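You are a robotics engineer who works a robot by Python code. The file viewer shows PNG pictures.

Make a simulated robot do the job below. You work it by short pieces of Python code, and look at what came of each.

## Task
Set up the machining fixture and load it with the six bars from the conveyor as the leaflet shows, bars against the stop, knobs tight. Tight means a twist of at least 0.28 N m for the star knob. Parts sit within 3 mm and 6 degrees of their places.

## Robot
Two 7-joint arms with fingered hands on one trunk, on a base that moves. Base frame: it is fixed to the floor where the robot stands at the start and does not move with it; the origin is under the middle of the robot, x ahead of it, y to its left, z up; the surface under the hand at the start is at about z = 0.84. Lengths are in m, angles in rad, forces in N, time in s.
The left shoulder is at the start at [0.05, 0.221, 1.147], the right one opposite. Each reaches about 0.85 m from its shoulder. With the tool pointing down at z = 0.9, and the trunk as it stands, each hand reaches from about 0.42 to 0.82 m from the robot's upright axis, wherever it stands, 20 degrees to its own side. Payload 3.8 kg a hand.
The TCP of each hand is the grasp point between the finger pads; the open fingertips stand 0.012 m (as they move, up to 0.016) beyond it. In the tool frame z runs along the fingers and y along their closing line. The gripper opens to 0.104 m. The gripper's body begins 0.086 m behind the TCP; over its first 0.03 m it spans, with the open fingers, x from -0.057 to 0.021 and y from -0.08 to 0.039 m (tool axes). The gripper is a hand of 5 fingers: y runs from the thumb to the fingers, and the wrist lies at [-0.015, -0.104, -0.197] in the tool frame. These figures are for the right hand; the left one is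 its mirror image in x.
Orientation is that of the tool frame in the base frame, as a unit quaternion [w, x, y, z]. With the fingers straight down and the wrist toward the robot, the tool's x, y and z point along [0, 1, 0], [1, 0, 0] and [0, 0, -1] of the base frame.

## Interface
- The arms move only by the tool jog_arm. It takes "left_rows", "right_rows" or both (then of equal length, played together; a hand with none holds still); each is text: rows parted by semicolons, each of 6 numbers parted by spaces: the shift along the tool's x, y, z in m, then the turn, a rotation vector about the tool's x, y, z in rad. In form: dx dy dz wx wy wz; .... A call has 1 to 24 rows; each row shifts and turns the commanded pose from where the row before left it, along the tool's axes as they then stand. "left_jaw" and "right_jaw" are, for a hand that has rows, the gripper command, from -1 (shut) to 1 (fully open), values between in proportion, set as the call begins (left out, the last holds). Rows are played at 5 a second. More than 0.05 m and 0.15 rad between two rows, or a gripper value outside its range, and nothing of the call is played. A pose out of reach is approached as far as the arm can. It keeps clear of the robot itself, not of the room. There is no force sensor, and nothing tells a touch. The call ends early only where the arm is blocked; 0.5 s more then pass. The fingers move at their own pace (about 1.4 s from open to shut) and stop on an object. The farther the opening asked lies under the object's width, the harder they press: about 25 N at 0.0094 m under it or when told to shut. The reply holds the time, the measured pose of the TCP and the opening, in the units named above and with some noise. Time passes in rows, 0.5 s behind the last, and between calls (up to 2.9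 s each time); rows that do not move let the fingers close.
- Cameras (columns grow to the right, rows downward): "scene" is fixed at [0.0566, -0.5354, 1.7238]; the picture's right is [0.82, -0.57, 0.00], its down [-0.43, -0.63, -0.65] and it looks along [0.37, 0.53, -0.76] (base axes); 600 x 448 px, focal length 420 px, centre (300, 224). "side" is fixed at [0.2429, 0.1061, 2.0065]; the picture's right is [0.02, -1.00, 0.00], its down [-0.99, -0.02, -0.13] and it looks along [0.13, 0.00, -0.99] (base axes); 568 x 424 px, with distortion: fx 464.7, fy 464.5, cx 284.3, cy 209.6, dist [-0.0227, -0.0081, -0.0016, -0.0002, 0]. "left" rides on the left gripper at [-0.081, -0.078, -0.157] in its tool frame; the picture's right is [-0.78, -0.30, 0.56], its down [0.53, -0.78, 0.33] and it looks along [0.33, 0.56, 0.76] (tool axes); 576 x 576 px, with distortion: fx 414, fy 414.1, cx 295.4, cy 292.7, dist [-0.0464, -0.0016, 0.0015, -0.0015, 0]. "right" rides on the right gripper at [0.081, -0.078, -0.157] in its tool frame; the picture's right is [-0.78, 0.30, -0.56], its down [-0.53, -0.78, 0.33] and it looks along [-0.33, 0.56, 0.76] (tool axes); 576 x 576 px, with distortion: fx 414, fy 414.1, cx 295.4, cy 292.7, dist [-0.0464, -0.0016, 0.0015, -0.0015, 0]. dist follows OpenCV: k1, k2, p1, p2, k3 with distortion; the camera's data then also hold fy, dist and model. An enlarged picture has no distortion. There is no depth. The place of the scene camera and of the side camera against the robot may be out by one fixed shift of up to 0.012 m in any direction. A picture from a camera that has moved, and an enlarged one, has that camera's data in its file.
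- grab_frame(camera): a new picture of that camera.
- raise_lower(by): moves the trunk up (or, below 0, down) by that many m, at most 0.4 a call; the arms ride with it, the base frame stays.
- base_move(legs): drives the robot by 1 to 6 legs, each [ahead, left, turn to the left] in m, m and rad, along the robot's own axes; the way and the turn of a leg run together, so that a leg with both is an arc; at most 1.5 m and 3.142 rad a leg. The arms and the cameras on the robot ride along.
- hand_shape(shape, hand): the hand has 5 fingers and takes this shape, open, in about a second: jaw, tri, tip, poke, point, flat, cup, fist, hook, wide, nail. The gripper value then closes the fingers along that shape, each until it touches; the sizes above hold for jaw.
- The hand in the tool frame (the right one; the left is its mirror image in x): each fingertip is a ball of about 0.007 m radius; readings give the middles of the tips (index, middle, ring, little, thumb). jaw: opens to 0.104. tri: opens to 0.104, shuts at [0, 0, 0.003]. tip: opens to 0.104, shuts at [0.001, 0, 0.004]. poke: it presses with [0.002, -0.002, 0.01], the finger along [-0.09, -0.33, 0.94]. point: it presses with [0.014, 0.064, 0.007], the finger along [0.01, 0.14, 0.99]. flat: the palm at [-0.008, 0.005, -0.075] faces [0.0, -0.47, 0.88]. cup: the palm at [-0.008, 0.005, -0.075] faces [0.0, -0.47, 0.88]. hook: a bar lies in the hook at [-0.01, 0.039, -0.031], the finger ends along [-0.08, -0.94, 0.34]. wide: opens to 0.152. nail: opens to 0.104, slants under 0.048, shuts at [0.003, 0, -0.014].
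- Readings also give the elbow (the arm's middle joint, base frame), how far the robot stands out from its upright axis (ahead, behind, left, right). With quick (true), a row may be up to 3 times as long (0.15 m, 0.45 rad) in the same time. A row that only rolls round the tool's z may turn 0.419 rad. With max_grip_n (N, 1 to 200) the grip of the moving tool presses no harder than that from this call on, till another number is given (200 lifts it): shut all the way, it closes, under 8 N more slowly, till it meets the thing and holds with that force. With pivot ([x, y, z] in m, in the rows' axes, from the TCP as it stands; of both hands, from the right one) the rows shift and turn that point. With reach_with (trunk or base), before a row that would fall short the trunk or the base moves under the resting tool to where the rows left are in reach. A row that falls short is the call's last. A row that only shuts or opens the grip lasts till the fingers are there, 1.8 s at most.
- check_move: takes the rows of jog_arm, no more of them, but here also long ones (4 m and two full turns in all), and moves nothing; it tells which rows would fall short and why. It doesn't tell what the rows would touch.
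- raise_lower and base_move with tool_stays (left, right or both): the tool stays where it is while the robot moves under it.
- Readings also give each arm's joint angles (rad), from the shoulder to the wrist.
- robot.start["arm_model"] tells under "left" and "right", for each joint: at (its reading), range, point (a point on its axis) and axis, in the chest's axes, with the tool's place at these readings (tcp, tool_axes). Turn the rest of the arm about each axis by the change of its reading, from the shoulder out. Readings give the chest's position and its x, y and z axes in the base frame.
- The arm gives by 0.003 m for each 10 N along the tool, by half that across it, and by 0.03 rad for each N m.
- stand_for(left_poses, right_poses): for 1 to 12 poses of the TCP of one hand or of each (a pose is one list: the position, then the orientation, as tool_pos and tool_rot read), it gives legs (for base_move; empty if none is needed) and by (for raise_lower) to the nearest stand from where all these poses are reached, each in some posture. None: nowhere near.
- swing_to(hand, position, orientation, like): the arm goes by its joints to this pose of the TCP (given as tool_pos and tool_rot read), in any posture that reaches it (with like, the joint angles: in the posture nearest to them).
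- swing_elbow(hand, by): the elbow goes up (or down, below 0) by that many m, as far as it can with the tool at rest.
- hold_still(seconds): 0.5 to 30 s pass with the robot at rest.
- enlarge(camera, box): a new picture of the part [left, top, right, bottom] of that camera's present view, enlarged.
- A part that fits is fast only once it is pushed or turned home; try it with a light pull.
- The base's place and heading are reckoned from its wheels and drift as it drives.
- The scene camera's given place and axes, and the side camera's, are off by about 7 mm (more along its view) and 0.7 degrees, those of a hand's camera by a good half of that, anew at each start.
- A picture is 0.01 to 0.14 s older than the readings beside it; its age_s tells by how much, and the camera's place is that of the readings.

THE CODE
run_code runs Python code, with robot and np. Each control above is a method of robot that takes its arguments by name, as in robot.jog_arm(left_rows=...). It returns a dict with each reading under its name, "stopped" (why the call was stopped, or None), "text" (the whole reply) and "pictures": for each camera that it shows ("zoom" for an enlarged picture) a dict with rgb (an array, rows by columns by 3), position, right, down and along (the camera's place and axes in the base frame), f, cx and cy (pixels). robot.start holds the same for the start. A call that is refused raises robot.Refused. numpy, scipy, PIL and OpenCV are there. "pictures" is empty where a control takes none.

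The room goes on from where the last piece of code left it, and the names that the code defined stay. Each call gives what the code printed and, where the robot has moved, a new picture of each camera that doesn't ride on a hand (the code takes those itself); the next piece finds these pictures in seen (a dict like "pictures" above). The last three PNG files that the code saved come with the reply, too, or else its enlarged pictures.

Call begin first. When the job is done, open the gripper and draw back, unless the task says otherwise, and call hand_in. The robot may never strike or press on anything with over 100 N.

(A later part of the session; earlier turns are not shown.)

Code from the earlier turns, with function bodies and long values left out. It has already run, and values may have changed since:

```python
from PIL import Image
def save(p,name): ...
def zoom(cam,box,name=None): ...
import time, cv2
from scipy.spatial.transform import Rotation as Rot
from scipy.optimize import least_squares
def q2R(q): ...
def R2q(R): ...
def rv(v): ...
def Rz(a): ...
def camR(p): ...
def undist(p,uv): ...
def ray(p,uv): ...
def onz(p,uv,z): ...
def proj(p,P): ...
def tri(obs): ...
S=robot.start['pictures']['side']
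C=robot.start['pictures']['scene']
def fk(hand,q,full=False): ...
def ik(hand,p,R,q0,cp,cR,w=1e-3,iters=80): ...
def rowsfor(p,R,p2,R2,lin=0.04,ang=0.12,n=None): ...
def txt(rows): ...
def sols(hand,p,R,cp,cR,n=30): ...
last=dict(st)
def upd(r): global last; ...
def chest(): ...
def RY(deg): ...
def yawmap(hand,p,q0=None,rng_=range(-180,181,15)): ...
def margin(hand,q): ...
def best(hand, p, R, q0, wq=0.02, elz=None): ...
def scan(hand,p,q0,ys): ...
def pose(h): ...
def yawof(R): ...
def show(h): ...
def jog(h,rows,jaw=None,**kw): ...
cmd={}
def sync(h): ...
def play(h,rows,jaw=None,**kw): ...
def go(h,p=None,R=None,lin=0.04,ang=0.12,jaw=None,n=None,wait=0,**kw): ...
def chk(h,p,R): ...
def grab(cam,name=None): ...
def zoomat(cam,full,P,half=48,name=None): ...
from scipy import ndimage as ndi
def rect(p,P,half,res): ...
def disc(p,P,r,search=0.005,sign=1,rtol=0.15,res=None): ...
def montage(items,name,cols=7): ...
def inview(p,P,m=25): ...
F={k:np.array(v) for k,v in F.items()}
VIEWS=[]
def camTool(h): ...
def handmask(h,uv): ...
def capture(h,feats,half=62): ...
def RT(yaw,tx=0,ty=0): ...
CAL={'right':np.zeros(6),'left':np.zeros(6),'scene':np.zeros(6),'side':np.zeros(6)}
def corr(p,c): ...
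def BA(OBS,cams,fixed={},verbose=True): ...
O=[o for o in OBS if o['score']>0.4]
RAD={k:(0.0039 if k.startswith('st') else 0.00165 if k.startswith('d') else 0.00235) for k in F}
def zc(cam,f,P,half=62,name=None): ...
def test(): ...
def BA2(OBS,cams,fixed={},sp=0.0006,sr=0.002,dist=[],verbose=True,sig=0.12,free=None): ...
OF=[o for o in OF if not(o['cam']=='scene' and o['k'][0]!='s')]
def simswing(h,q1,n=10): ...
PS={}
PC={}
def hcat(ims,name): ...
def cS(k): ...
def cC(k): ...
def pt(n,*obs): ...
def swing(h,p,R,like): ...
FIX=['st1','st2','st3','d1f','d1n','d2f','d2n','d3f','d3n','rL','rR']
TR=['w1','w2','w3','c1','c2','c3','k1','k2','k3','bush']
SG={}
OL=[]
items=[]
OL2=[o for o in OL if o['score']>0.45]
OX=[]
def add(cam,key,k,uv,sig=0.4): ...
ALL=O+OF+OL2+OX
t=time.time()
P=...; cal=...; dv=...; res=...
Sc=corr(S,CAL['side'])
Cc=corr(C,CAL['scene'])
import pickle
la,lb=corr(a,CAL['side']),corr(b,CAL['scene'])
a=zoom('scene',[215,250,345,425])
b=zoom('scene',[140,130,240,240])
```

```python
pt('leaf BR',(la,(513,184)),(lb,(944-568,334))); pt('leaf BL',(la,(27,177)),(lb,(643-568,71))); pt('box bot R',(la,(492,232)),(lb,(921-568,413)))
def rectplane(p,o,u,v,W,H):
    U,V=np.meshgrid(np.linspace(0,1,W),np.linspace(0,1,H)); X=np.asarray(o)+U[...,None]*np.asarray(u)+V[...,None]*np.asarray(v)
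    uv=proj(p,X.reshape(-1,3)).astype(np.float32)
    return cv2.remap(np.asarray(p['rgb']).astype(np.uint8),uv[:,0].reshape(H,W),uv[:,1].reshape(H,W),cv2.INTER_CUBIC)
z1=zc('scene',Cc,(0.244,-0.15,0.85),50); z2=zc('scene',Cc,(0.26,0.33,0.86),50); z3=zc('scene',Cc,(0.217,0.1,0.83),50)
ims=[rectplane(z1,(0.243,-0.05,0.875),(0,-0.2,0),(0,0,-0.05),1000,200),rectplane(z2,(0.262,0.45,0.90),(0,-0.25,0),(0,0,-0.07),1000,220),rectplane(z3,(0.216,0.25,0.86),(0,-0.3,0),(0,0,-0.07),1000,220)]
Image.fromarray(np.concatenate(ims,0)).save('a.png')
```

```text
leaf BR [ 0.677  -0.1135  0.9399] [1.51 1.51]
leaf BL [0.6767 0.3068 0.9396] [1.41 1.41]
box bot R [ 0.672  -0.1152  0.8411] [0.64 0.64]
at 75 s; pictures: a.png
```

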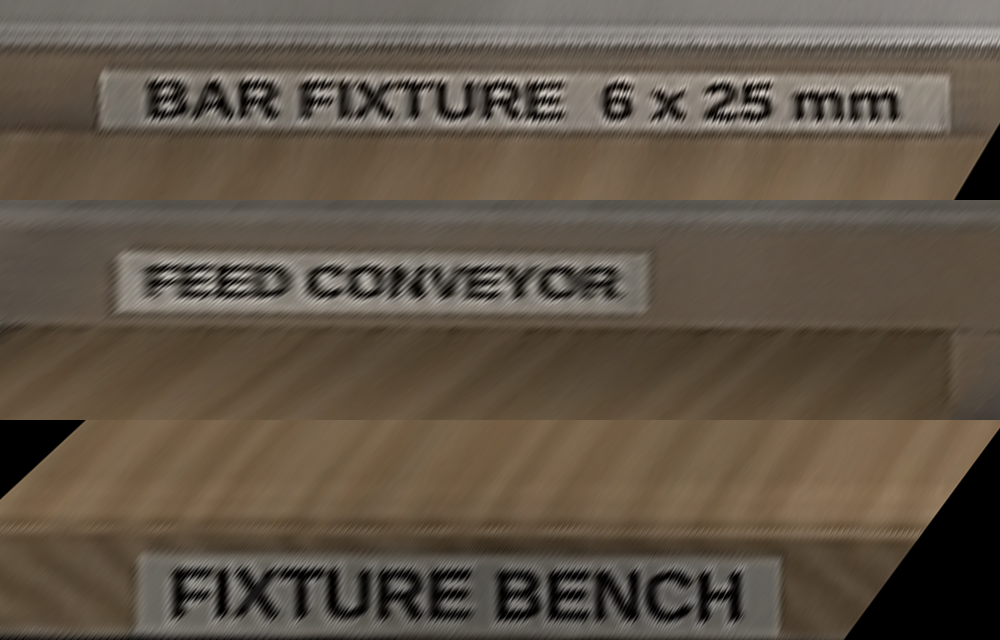

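```python
def J(gap): return float(np.clip(gap/0.052-1,-1,1))
def tips(h): print(h,last[h+'_shape'],'gap',last[h+'_finger_gap'],last[h+'_fingertips'])
go('right',(0.50,-0.25,1.08),RY(0),jaw=J(0.06),wait=2); tips('right')
print(chk('right',(0.616,-0.16,0.865),RY(0.8)))
go('right',(0.616,-0.16,0.95),RY(0.8),jaw=J(0.042),wait=5); tips('right'); show('right')
f=corr(grab('right','a.png'),CAL['right'])
b=zc('scene',Cc,(0.6,-0.16,0.95),70); c=zc('side',Sc,(0.6,-0.16,0.95),70); hcat([b,c],'b.png')
```

```text
right jaw gap 0.0602 [[0.006, 0.0374, 0.0035], [-0.0111, 0.0381, 0.0046], [-0.0272, 0.0388, -0.0001], [-0.0433, 0.039, -0.0132], [0.0003, -0.0381, 0.0036]]
every row is in reach
right jaw gap 0.0418 [[0.0062, 0.028, 0.0044], [-0.0108, 0.0286, 0.0041], [-0.0267, 0.0292, 0.0001], [-0.0432, 0.0303, -0.0124], [0.0004, -0.029, 0.0032]]
right [ 0.6158 -0.1608  0.9493] yaw 0.57 tilt 0.16 0.00 gap 0.0418 q [ 1.64  0.55 -2.13  1.34 -2.09  0.68 -1.94] t 79.4
at 79 s; pictures: scene, side, a.png, b.png
```

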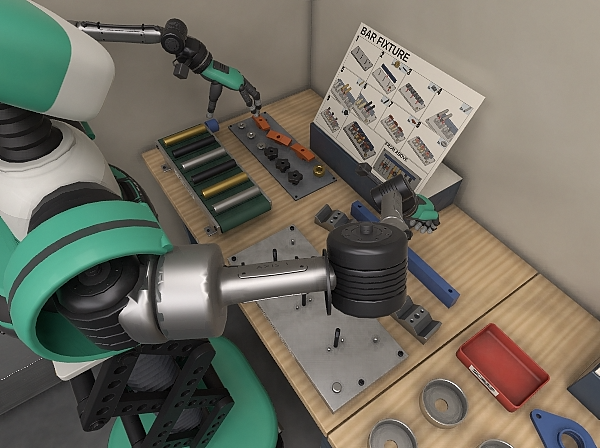

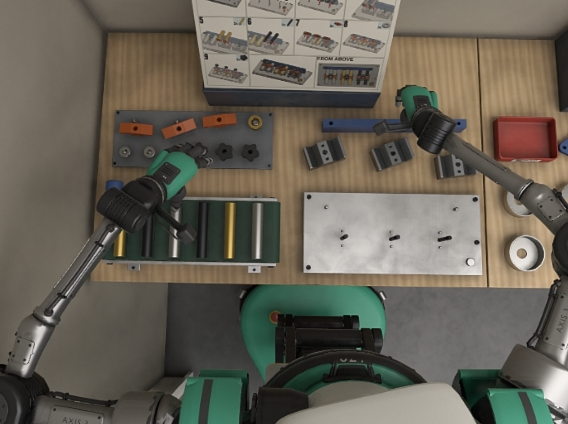

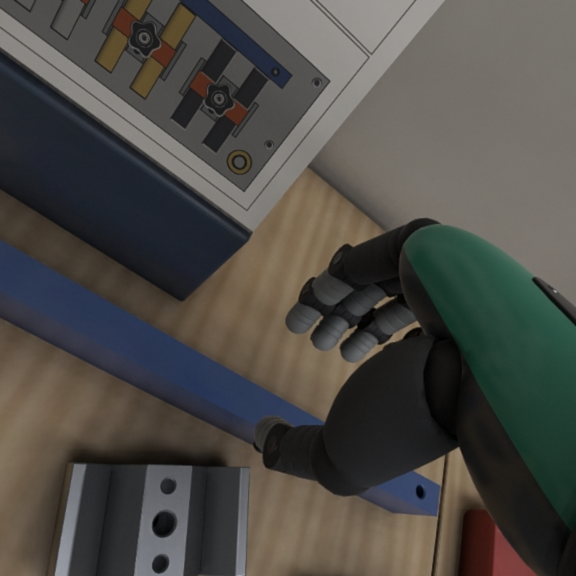

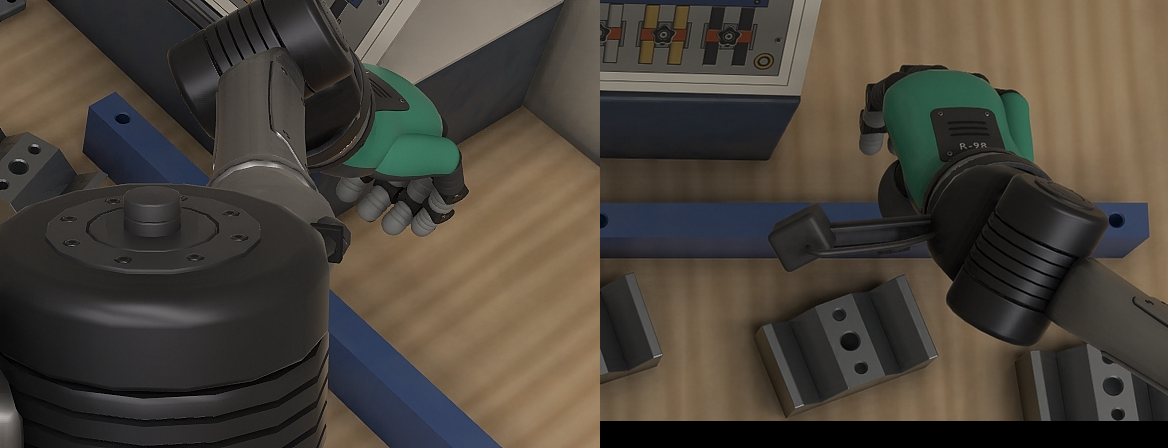

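```python
def settle(h,p,R,n=2,tol=0.0004,wait=2,dz=True):
    for i in range(n):
        pm,Rm=pose(h); e=np.asarray(p)-pm; w=Rot.from_matrix(R@Rm.T).as_rotvec()
        if not dz: e[2]=0
        if np.linalg.norm(e)<tol and np.linalg.norm(w)<0.003: break
        go(h,cmd[h][0]+e,rv(w)@cmd[h][1],wait=wait)
def look(h): return corr(grab(h),CAL[h])
def draw(p,pts=(),circ=(),lines=(),gamma=0.75):
    im=(255*(np.asarray(p['rgb'])/255.)**gamma).astype(np.uint8).copy()
    for P in pts:
        u,v=proj(p,np.asarray(P,float)); cv2.circle(im,(int(u*16),int(v*16)),32,(255,0,0),-1,cv2.LINE_AA,4)
    for P,r in circ:
        a=np.linspace(0,2*np.pi,48); uv=proj(p,np.asarray(P)+r*np.c_[np.cos(a),np.sin(a),0*a]); cv2.polylines(im,[(uv*16).astype(np.int32)],True,(0,255,0),1,cv2.LINE_AA,4)
    for L in lines:
        L=np.asarray(L,float); Q=np.concatenate([np.linspace(L[i],L[i+1],8) for i in range(len(L)-1)])
        cv2.polylines(im,[(proj(p,Q)*16).astype(np.int32)],False,(255,255,0),1,cv2.LINE_AA,4)
    return im
def tipsW(h):
    p,R=pose(h); return p+np.array(last[h+'_fingertips'])@R.T
def box(c,yaw,dx,dy,z0,z1):
    Q=np.array([[1,1],[1,-1],[-1,-1],[-1,1],[1,1]])*[dx/2,dy/2]@Rz(np.radians(yaw))[:2,:2].T+np.asarray(c)[:2]
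    return [np.c_[Q,np.full(5,z)] for z in (z0,z1)]+[np.array([[*q,z0],[*q,z1]]) for q in Q[:4]]
rc=(F['railhL']+F['railhR'])/2
go('right',(rc[0],rc[1]+0.002,0.90),RY(0.8),lin=0.02,wait=2)
go('right',(rc[0],rc[1]+0.002,0.869),RY(0.8),lin=0.01,wait=3); settle('right',(rc[0],rc[1]+0.002,0.869),RY(0.8)); show('right')
f=look('right'); im1=draw(f,tipsW('right'),lines=box(rc,0.8,0.02,0.36,0.84,0.885))
hcat([im1],'a.png')
```

```text
right [ 0.6171 -0.16    0.8681] yaw 0.65 tilt -0.24 0.08 gap 0.0418 q [ 1.46  0.44 -2.14  1.14 -2.18  0.57 -1.88] t 83.4
at 83 s; pictures: scene, side, a.png
```

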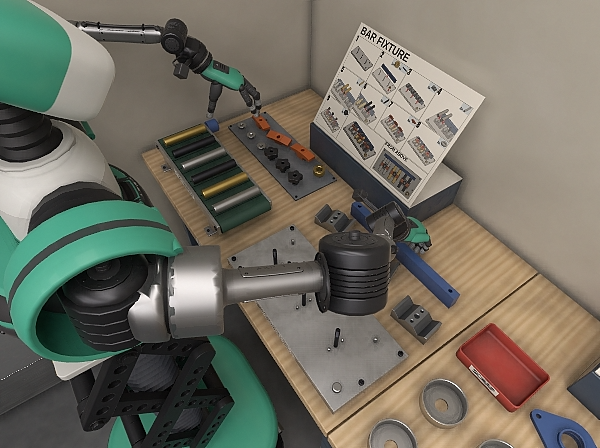

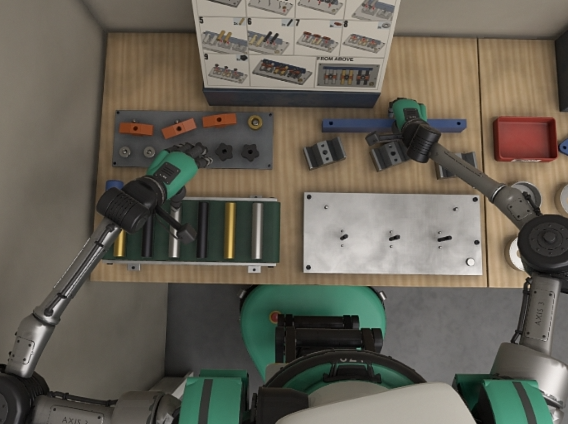

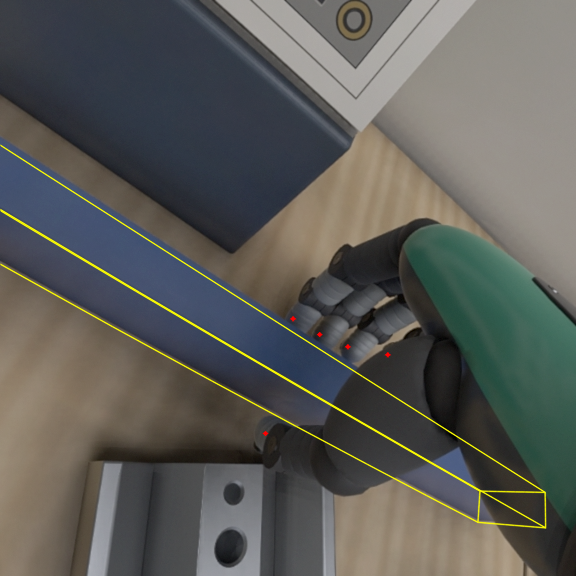

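```python
def grip(h,gap=None,n=None,wait=3,**kw):
    if n is not None: kw['max_grip_n']=n
    r=play(h,[np.zeros(6)],-1 if gap is None else J(gap),**kw)
    if wait: r=play(h,[np.zeros(6)]*wait)
    tips(h); return r
grip('right'); show('right')
def railviews(c,yaw,z0,name='a.png',half=40):
    d=Rz(np.radians(yaw))@[0,0.16,0]; top=np.array([c[0],c[1],z0+0.045]); ims=[]; ZZ={}
    for cam,full in [('side',Sc),('scene',Cc)]:
        row=[]
        for s in (1,-1):
            z=zc(cam,full,top+s*d-[0,0,0.03],half); ZZ[cam,s]=z
            row.append(draw(z,circ=[(top+s*d,0.005)],lines=box(c,yaw,0.022,0.36,z0,z0+0.045))[:421,:568])
        ims.append(np.concatenate(row,1))
    Image.fromarray(np.concatenate(ims,0)).save(name); return ZZ
go('right',cmd['right'][0]+[0,0,0.02],lin=0.005,wait=4); show('right'); tips('right')
ZZ=railviews(rc,0.8,0.86)
f=look('right'); hcat([draw(f,tipsW('right'),lines=box(rc,0.8,0.022,0.36,0.86,0.905))],'b.png')
```

```text
right jaw gap 0.0139 [[0.0047, 0.0157, 0.0045], [-0.0104, 0.0149, 0.0045], [-0.0281, 0.0153, 0.0012], [-0.0427, 0.0135, -0.0121], [0.0001, -0.0157, 0.0031]]
right [ 0.6174 -0.1595  0.8682] yaw 1.13 tilt -0.25 0.24 gap 0.0139 q [ 1.46  0.44 -2.14  1.14 -2.18  0.56 -1.89] t 86.1
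right [ 0.6184 -0.1601  0.8892] yaw 0.65 tilt -0.33 0.32 gap 0.0126 q [ 1.5   0.47 -2.13  1.21 -2.17  0.6  -1.9 ] t 89.0
right jaw gap 0.0126 [[0.0061, 0.0148, 0.004], [-0.0104, 0.0149, 0.0045], [-0.0277, 0.0126, 0.0001], [-0.0421, 0.0122, -0.013], [0.0, -0.0158, 0.0037]]
at 89 s; pictures: scene, side, a.png, b.png
```

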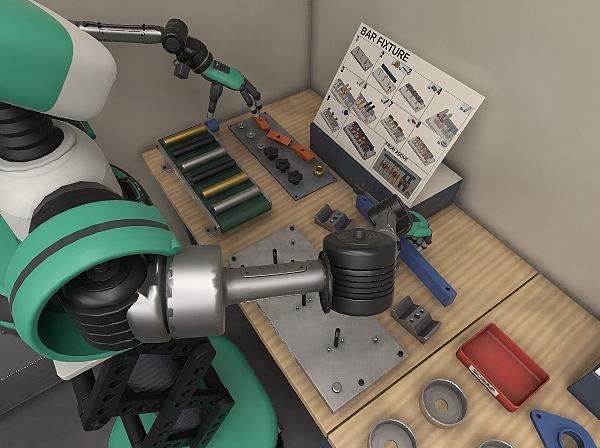

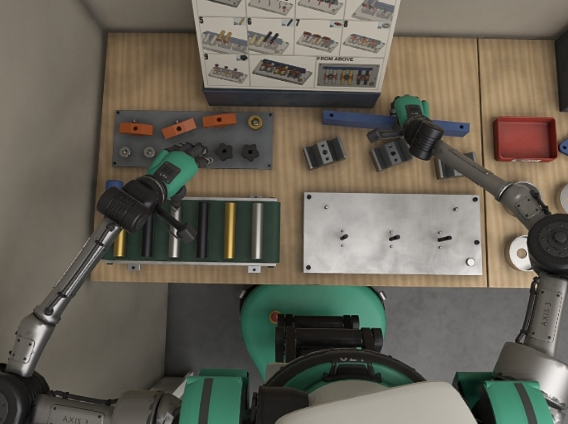

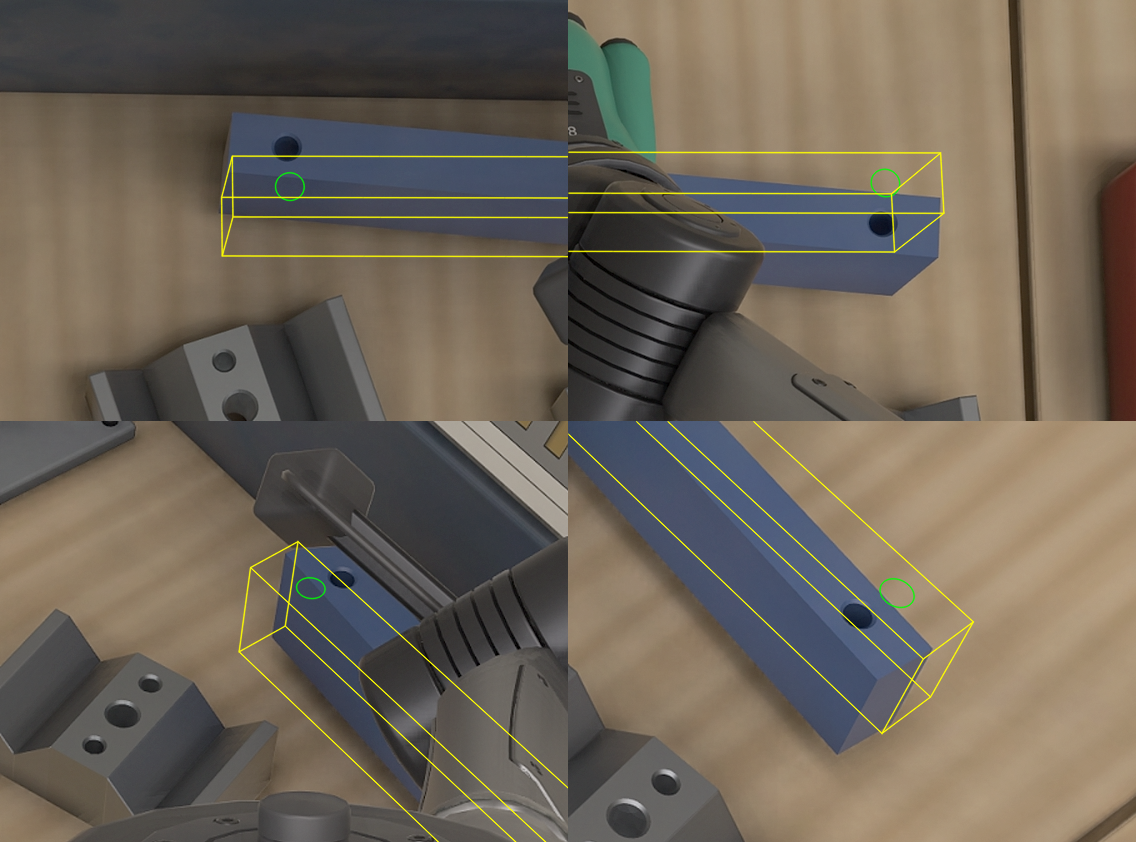

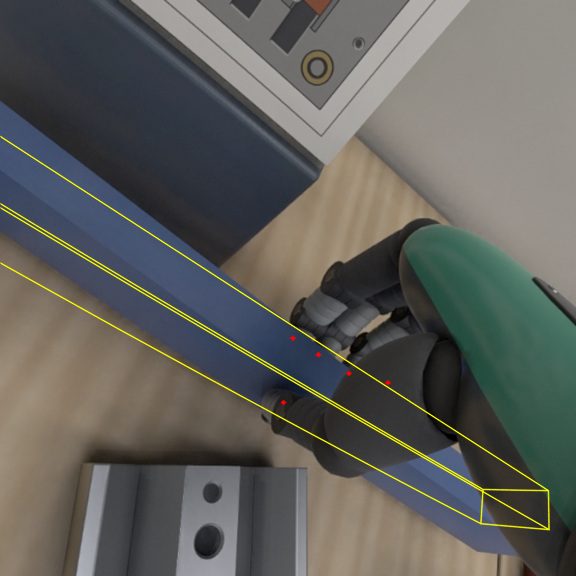

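```python
class Model:
    def __init__(s): s.P=[]; s.T=[]; s.N1=[]; s.N2=[]; s.L=[]
    def edge(s,a,b,n1,n2,step=0.002):
        a,b=np.array(a,float),np.array(b,float); L=np.linalg.norm(b-a); n=max(2,int(L/step))
        for t in (np.arange(n)+0.5)/n: s.P.append(a+(b-a)*t); s.T.append((b-a)/L); s.N1.append(n1); s.N2.append(n2)
        s.L.append((np.array([a,b]),n1,n2))
    def circle(s,c,r,n1=(0,0,1),n=32,side=False):
        a=np.arange(n)*2*np.pi/n
        for t in a:
            e=np.array([np.cos(t),np.sin(t),0]); s.P.append(np.array(c)+r*e); s.T.append([-e[1],e[0],0]); s.N1.append(n1); s.N2.append(e if side else n1)
    def prism(s,prof,x0,x1,step=0.002,skip=()):
        # profile in (y,z), counter-clockwise seen from +x, drawn out along x
        n=len(prof); nr=[]
        for i in range(n):
            d=np.array(prof[(i+1)%n])-prof[i]; d=d/np.linalg.norm(d); nr.append((0,d[1],-d[0]))
        for i in range(n):
            a,b=prof[i],prof[(i+1)%n]
            s.edge((x0,*a),(x0,*b),nr[i],(-1,0,0),step); s.edge((x1,*a),(x1,*b),nr[i],(1,0,0),step)
            if i not in skip: s.edge((x0,*a),(x1,*a),nr[i],nr[i-1],step)
    def done(s):
        s.P,s.T,s.N1,s.N2=[np.array(x,float) for x in (s.P,s.T,s.N1,s.N2)]; return s
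    def vis(s,p,t,R):
        v=(np.asarray(p['position'])-t)@R-s.P; v/=np.linalg.norm(v,axis=1,keepdims=True)
        return ((v*s.N1).sum(1)>0.05)|((v*s.N2).sum(1)>0.05)
def gimg(p):
    if 'g' not in p: p['g']=ndi.gaussian_filter(np.sqrt(np.asarray(p['rgb']).astype(np.float32)+4),(0.9,0.9,0))
    return p['g']
def track(M,pics,t,R,Ws=(14,8,5,3,3),prior=(0.01,0.1),masks=None,fixz=False,level=False,verbose=True):
    t=np.array(t,float); R=R.copy(); t0,R00=t.copy(),R.copy()
    for W in Ws:
        D=[]
        for ip,p in enumerate(pics):
            m=M.vis(p,t,R); X=M.P[m]@R.T+t; uv=proj(p,X); tt=proj(p,X+1e-4*M.T[m]@R.T)-uv; tt/=np.linalg.norm(tt,axis=1,keepdims=True)+1e-12; nn=np.c_[-tt[:,1],tt[:,0]]
            H,Wd=p['rgb'].shape[:2]; ok=(uv[:,0]>W+3)&(uv[:,0]<Wd-W-3)&(uv[:,1]>W+3)&(uv[:,1]<H-W-3)&((X-p['position'])@p['along']>0.02)
            if masks and masks[ip] is not None: ok&=masks[ip](uv)
            if ok.sum()==0: continue
            uv,nn,tt,Pm=uv[ok],nn[ok],tt[ok],M.P[m][ok]; s=np.arange(-W-1,W+1.01,0.5); g=gimg(p)
            prof=0
            for o in (-2,0,2):
                Q=(uv[:,None]+s[None,:,None]*nn[:,None]+o*tt[:,None]).astype(np.float32); prof=prof+cv2.remap(g,Q[...,0],Q[...,1],cv2.INTER_LINEAR)/3
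            gr=np.linalg.norm(prof[:,2:]-prof[:,:-2],axis=2); s2=s[1:-1]
            pk=np.zeros_like(gr,bool); pk[:,1:-1]=(gr[:,1:-1]>=gr[:,2:])&(gr[:,1:-1]>gr[:,:-2])
            sc=np.where(pk,np.sqrt(gr)*np.exp(-0.5*(s2/(0.7*W))**2),0); j=sc.argmax(1); i=np.arange(len(j)); good=(sc[i,j]>0)&(gr[i,j]>0.16); j=np.clip(j,1,len(s2)-2)
            den=gr[i,j-1]-2*gr[i,j]+gr[i,j+1]; off=s2[j]+0.5*np.clip(0.5*(gr[i,j-1]-gr[i,j+1])/np.where(abs(den)<1e-9,-1e-9,den),-1,1)
            D.append((p,Pm[good],(uv+off[:,None]*nn)[good],nn[good],np.minimum(1,gr[i,j][good]/0.5),ok.sum()))
        def f(x,raw=False):
            tt=t+x[:3]; RR=rv(x[3:])@R
            r=[((proj(p,Pm@RR.T+tt)-q)*nn).sum(1)*(1 if raw else w) if len(Pm) else np.zeros(0) for p,Pm,q,nn,w,_ in D]
            if raw: return r
            r=np.concatenate(r); c=max(0.7,W/4); r=np.sign(r)*c*np.sqrt(np.log1p((r/c)**2))
            pr=np.r_[(tt-t0)/prior[0],Rot.from_matrix(RR@R00.T).as_rotvec()/prior[1]]
            if fixz: pr[2]*=1e4
            if level: pr[3:5]*=1e4
            return np.r_[r,pr]
        s=least_squares(f,np.zeros(6),x_scale=[1e-3]*3+[1e-2]*3,max_nfev=15); rr=f(s.x,True); t=t+s.x[:3]; R=rv(s.x[3:])@R
    if verbose: print('track',t,'rot deg',np.round(rpy(R),2),' inl',['%d/%d'%((abs(r)<1.2).sum(),d[5]) for r,d in zip(rr,D)])
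    return t,R
def rpy(R):
    y=np.arctan2(R[1,0]-R[0,1],R[0,0]+R[1,1]); w=Rot.from_matrix(R@Rz(y).T).as_rotvec(); return np.degrees([w[0],w[1],y])
def drawM(p,M,t,R,im=None,col=(255,255,0)):
    if im is None: im=draw(p)
    for u,v in proj(p,M.P[M.vis(p,t,R)]@R.T+t):
        if abs(u)<3000 and abs(v)<3000: cv2.circle(im,(int(u*16),int(v*16)),12,col,-1,cv2.LINE_AA,4)
    return im
def grid(ims,name,cols=2):
    ims=[np.asarray(i['rgb'] if isinstance(i,dict) else i).astype(np.uint8) for i in ims]; H=max(i.shape[0] for i in ims); W=max(i.shape[1] for i in ims)
    ims=[np.pad(i,((0,H-i.shape[0]),(0,W-i.shape[1]),(0,0))) for i in ims]
    while len(ims)%cols: ims.append(0*ims[0])
    Image.fromarray(np.concatenate([np.concatenate(ims[i:i+cols],1) for i in range(0,len(ims),cols)],0)).save(name)
RAIL=Model(); RAIL.prism([(-0.18,0),(0.18,0),(0.18,0.045),(-0.18,0.045)],-0.011,0.011)
for s in (1,-1): RAIL.circle((0,0.16*s,0.045),0.005,n=16)
RAIL.done()
pics=list(ZZ.values())
t,R=track(RAIL,pics,(rc[0],rc[1],0.86),Rz(np.radians(-4.5)),Ws=(25,14,8,5,3,3))
grid([drawM(p,RAIL,t,R) for p in pics],'a.png')
```

```text
track [ 0.6163 -0.1606  0.857 ] rot deg [-0.55  0.63 -4.59]  inl ['218/229', '126/233', '138/267', '237/243']
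at 89 s; pictures: a.png
```

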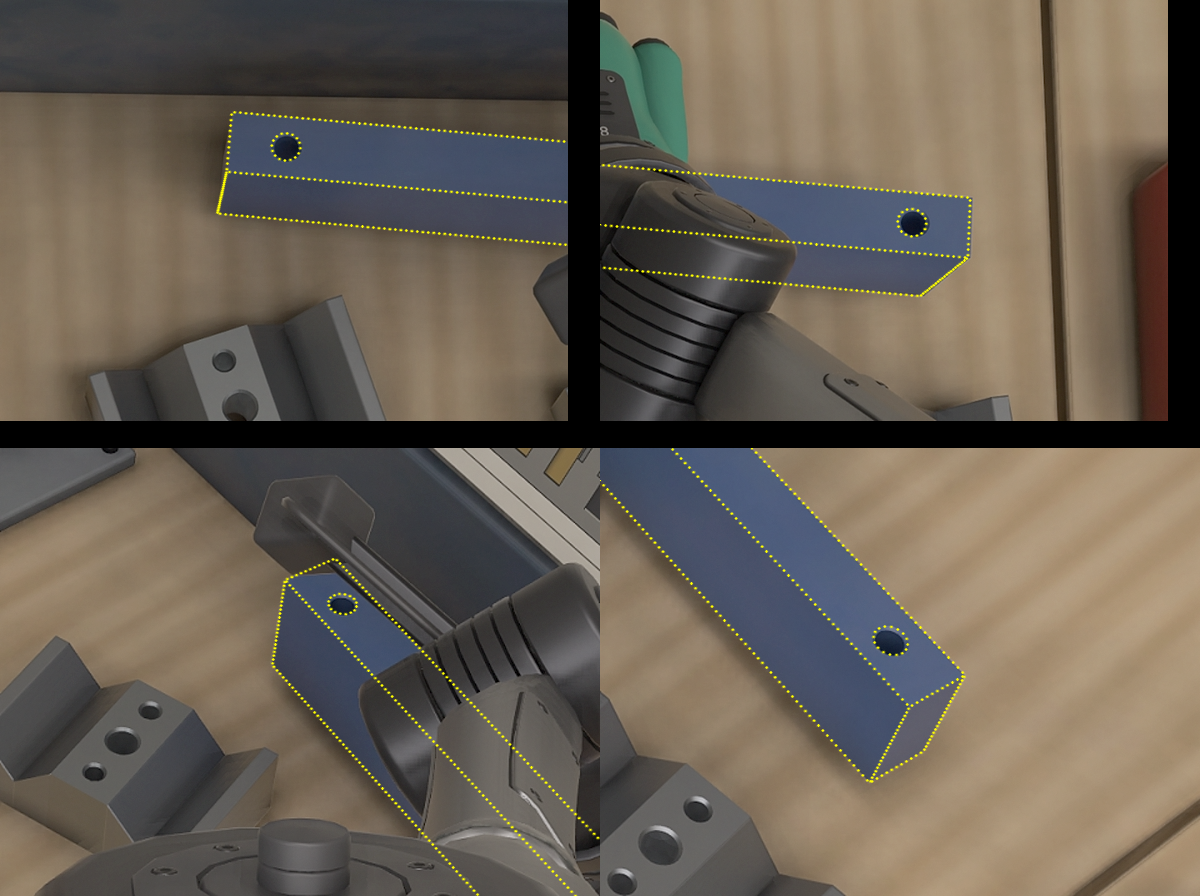

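```python
OBJ={}
def hold(h,t,R):
    p,Rh=cmd[h]; OBJ[h]=(Rh.T@(t-p),Rh.T@R)
def objnow(h):
    p,Rh=cmd[h]; a,B=OBJ[h]; return p+Rh@a,Rh@B
def handfor(h,t,R):
    a,B=OBJ[h]; Rh=R@B.T; return np.asarray(t)-Rh@a,Rh
def goobj(h,t,R,**kw):
    p,Rh=handfor(h,t,R); return go(h,p,Rh,**kw)
hold('right',t,R)
rt=(F['rL']+F['rR'])/2; rR_=Rz(np.radians(-0.09))
goobj('right',[t[0],t[1],0.90],R,lin=0.012)
print(chk('right',*handfor('right',[rt[0],rt[1],0.90],rR_)))
goobj('right',[rt[0],rt[1],0.90],rR_,lin=0.015,wait=5); show('right'); tips('right')
def railtrack(h='right',Ws=(20,10,5,3,3),name='a.png'):
    t,R=objnow(h); pics=[zc(cam,full,t+R@[0,0.155*s,0.015],40) for cam,full in [('side',Sc),('scene',Cc)] for s in (1,-1)]
    t,R=track(RAIL,pics,t,R,Ws=Ws); grid([drawM(p,RAIL,t,R) for p in pics],name); return t,R
t,R=railtrack()
```

```text
every row is in reach
right [ 0.4047 -0.1506  0.9329] yaw 5.19 tilt 0.33 -0.15 gap 0.0126 q [ 1.66  0.95 -2.24  2.2  -2.69  0.97 -1.48] t 94.3
right jaw gap 0.0126 [[0.0053, 0.0153, 0.0038], [-0.0096, 0.0137, 0.0041], [-0.0276, 0.0125, 0.0003], [-0.0428, 0.0127, -0.013], [0.0003, -0.0158, 0.0028]]
track [ 0.403  -0.1537  0.9022] rot deg [-0.34 -0.79  1.24]  inl ['240/251', '205/239', '81/255', '36/231']
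at 94 s; pictures: scene, side, a.png
```

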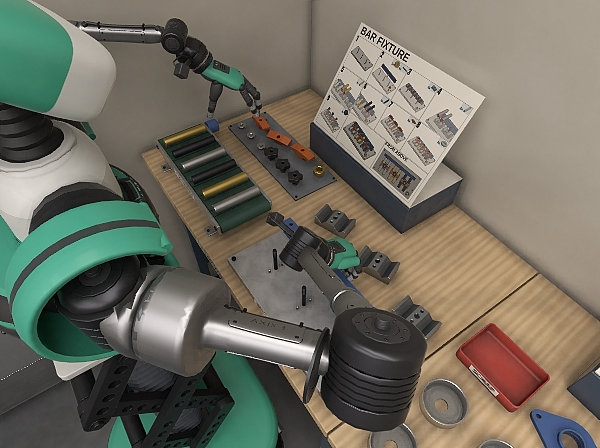

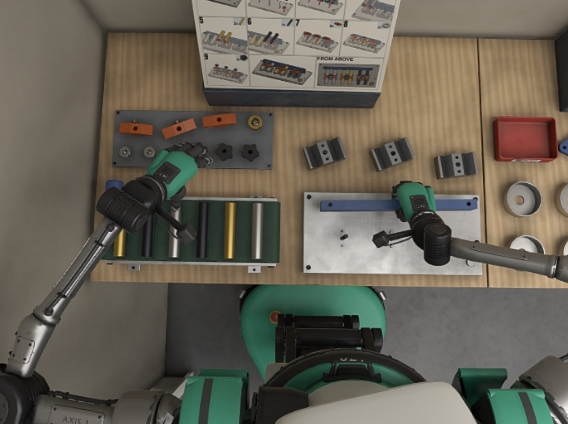

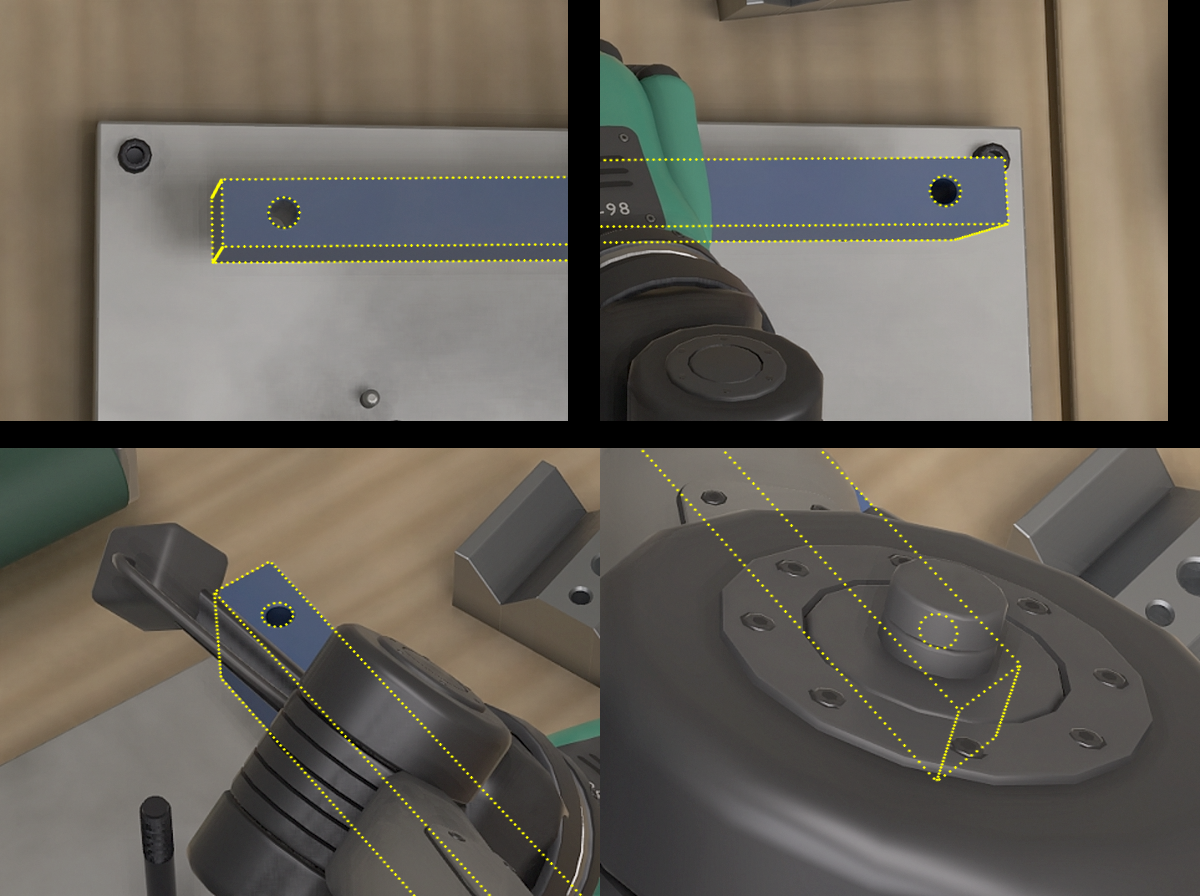

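```python
def railtrack(h='right',Ws=(16,10,5,3,3),name='a.png'):
    t,R=objnow(h); pics=[zc(cam,full,t+R@[0,0.155*s,0.015],40) for cam,full,s in [('side',Sc,1),('side',Sc,-1),('scene',Cc,1)]]
    t,R=track(RAIL,pics,t,R,Ws=Ws); f=look(h)
    grid([drawM(p,RAIL,t,R,draw(p,circ=[(F['rL'],0.004),(F['rR'],0.004)])) for p in pics+[f]],name)
    print('  hole err mm L',(t+R@[0,0.16,0]-F['rL'])*1e3,'R',(t+R@[0,-0.16,0]-F['rR'])*1e3); return t,R
hold('right',t,R)
goobj('right',[rt[0],rt[1],0.883],rR_,lin=0.005,wait=5); show('right'); tips('right')
t,R=railtrack()
```

```text
right [ 0.4069 -0.1523  0.9136] yaw 3.97 tilt 0.71 0.59 gap 0.0126 q [ 1.6   0.91 -2.23  2.15 -2.72  0.96 -1.44] t 96.2
right jaw gap 0.0126 [[0.0053, 0.0153, 0.0038], [-0.0096, 0.0137, 0.0041], [-0.0269, 0.0122, -0.0001], [-0.0428, 0.0127, -0.013], [0.0003, -0.0158, 0.0028]]
track [ 0.4045 -0.1517  0.8825] rot deg [-0.05 -0.11 -0.39]  inl ['250/257', '199/235', '102/259']
  hole err mm L [ 1.2517 -0.0611  4.6745] R [-0.5304 -0.0466  5.3033]
at 96 s; pictures: scene, side, a.png
```

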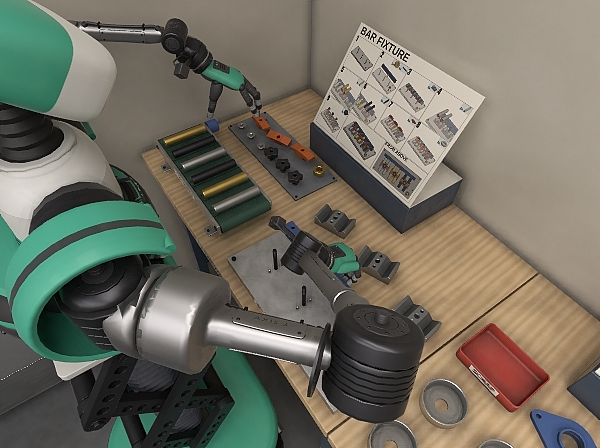

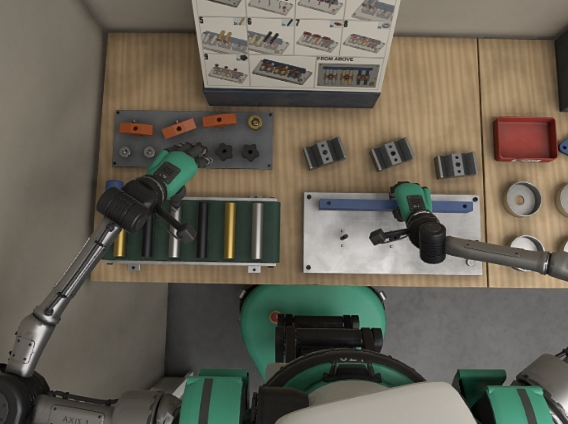

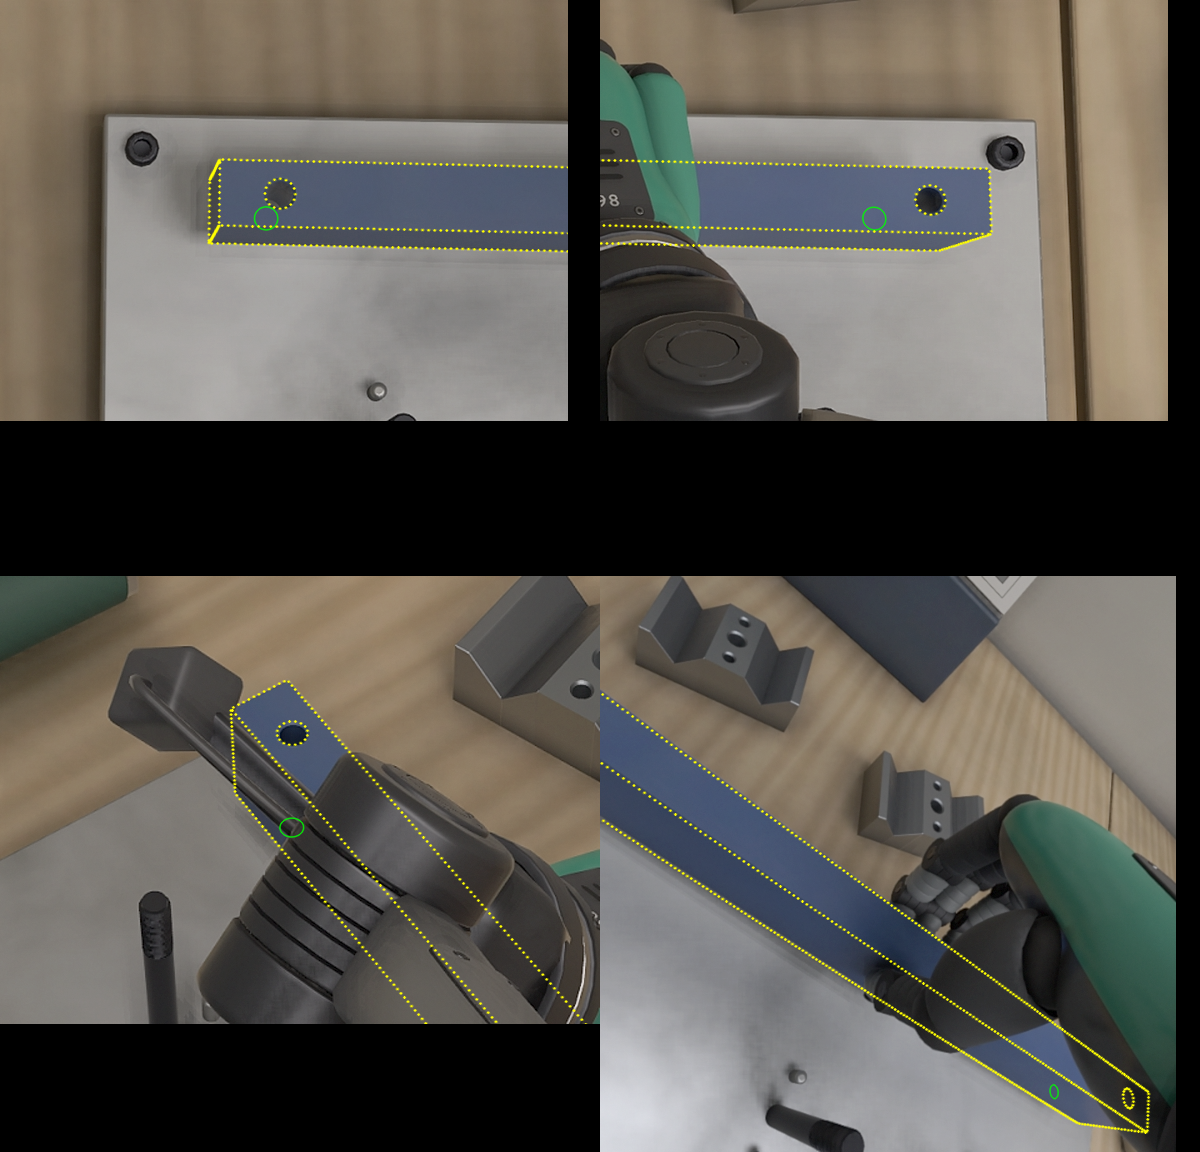

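```python
hold('right',t,R)
goobj('right',[rt[0],rt[1],0.8795],rR_,lin=0.003,wait=4); t,R=railtrack(Ws=(8,5,3,3))
if max(np.linalg.norm((t+R@[0,0.16*s,0]-F[k])[:2]) for s,k in [(1,'rL'),(-1,'rR')])<0.0014:
    hold('right',t,R)
    goobj('right',[rt[0],rt[1],0.872],rR_,lin=0.0015,wait=4); show('right'); tips('right'); t,R=railtrack()
```

```text
track [ 0.4041 -0.1512  0.8801] rot deg [-0.   -0.17 -0.28]  inl ['249/257', '202/237', '103/260']
  hole err mm L [0.5652 0.5032 2.3968] R [-0.5976  0.514   2.7746]
right [ 0.4053 -0.1512  0.9024] yaw 4.54 tilt 0.79 0.52 gap 0.0127 q [ 1.56  0.92 -2.21  2.13 -2.74  0.96 -1.45] t 99.6
right jaw gap 0.0127 [[0.0065, 0.0153, 0.0037], [-0.0096, 0.0137, 0.0041], [-0.0282, 0.013, 0.0012], [-0.043, 0.0118, -0.0119], [0.0003, -0.0172, 0.003]]
track [ 0.4042 -0.1514  0.8709] rot deg [ 0.31 -0.39 -0.03]  inl ['254/260', '198/237', '103/258']
  hole err mm L [-0.1177  0.3016 -5.9289] R [ 0.1344  0.3132 -7.2807]
at 100 s; pictures: scene, side, a.png
```

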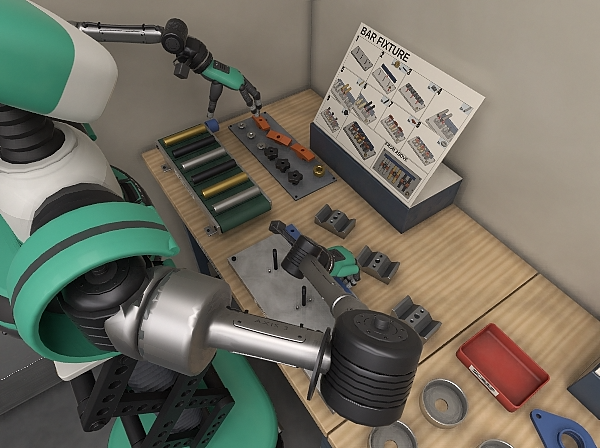

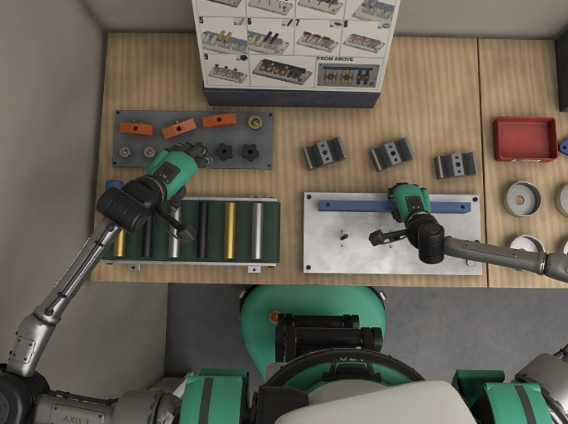

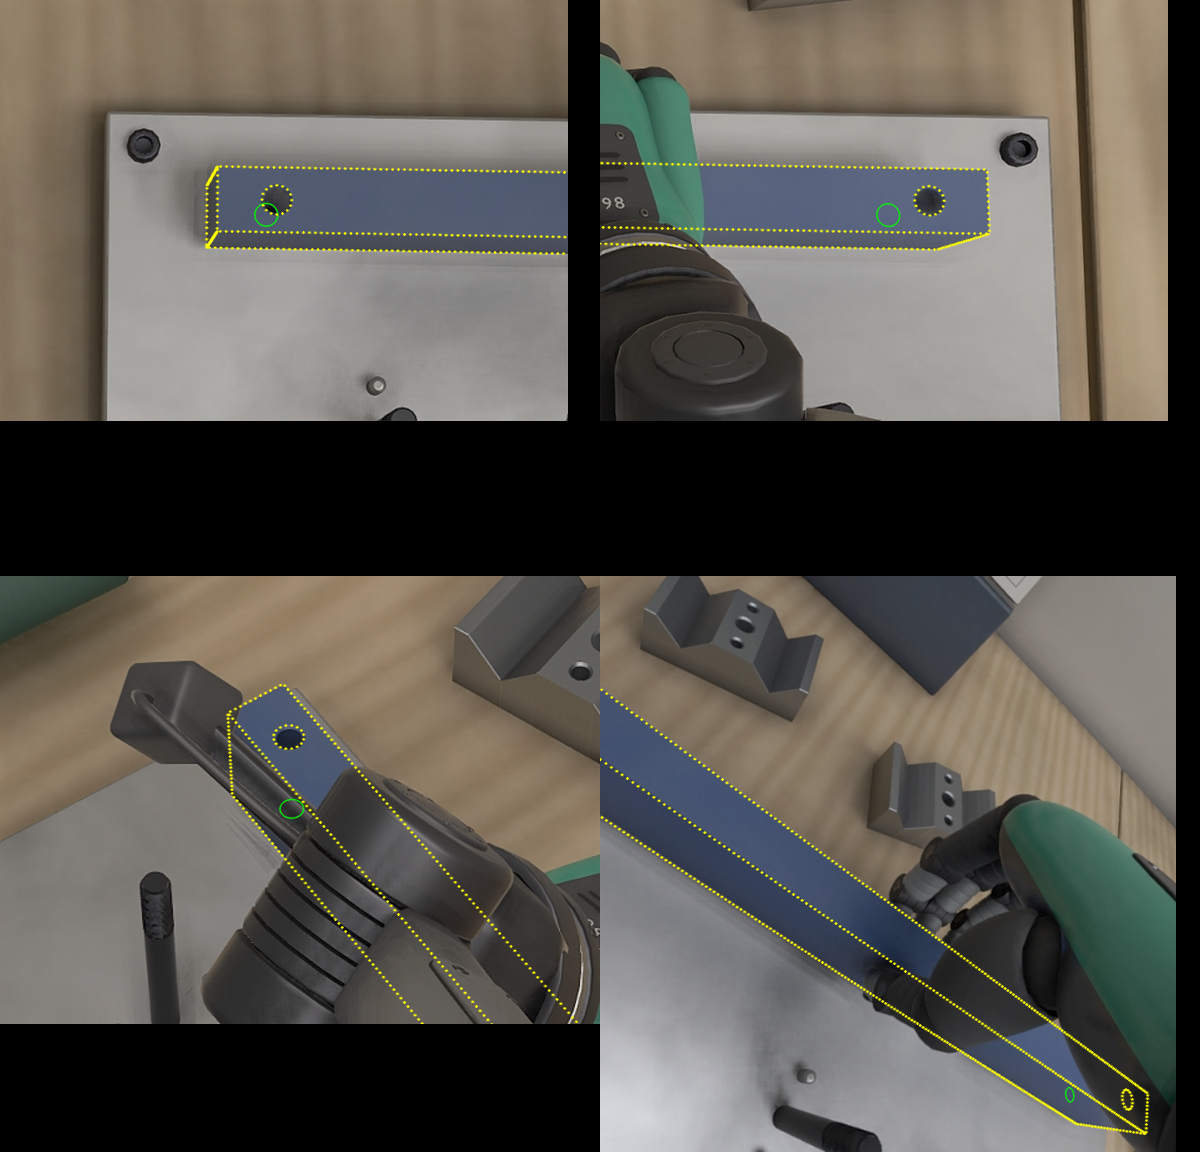

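```python
hold('right',t,R)
goobj('right',[rt[0],rt[1],0.864],rR_,lin=0.0015,wait=3); show('right'); print(cmd['right'][0])
goobj('right',[rt[0],rt[1],0.857],rR_,lin=0.0015,wait=4); show('right'); print(cmd['right'][0]); tips('right'); t,R=railtrack()
```

```text
right [ 0.4069 -0.1509  0.8952] yaw 4.13 tilt 0.45 1.15 gap 0.0127 q [ 1.55  0.9  -2.21  2.11 -2.73  0.95 -1.45] t 101.4
[ 0.4068 -0.1504  0.8941]
right [ 0.4057 -0.1503  0.893 ] yaw 4.13 tilt 0.53 1.07 gap 0.0122 q [ 1.54  0.89 -2.2   2.1  -2.74  0.95 -1.44] t 103.3
[ 0.4068 -0.1504  0.8871]
right jaw gap 0.0122 [[0.0073, 0.0142, 0.0029], [-0.0096, 0.0137, 0.0041], [-0.0275, 0.0132, 0.0011], [-0.0418, 0.0112, -0.0126], [0.0003, -0.0172, 0.003]]
track [ 0.4041 -0.1511  0.8617] rot deg [-0.01 -0.29 -0.03]  inl ['255/260', '202/241', '116/268']
  hole err mm L [ -0.1371   0.5848 -16.0162] R [  0.1108   0.5918 -15.5922]
at 103 s; pictures: scene, side, a.png
```

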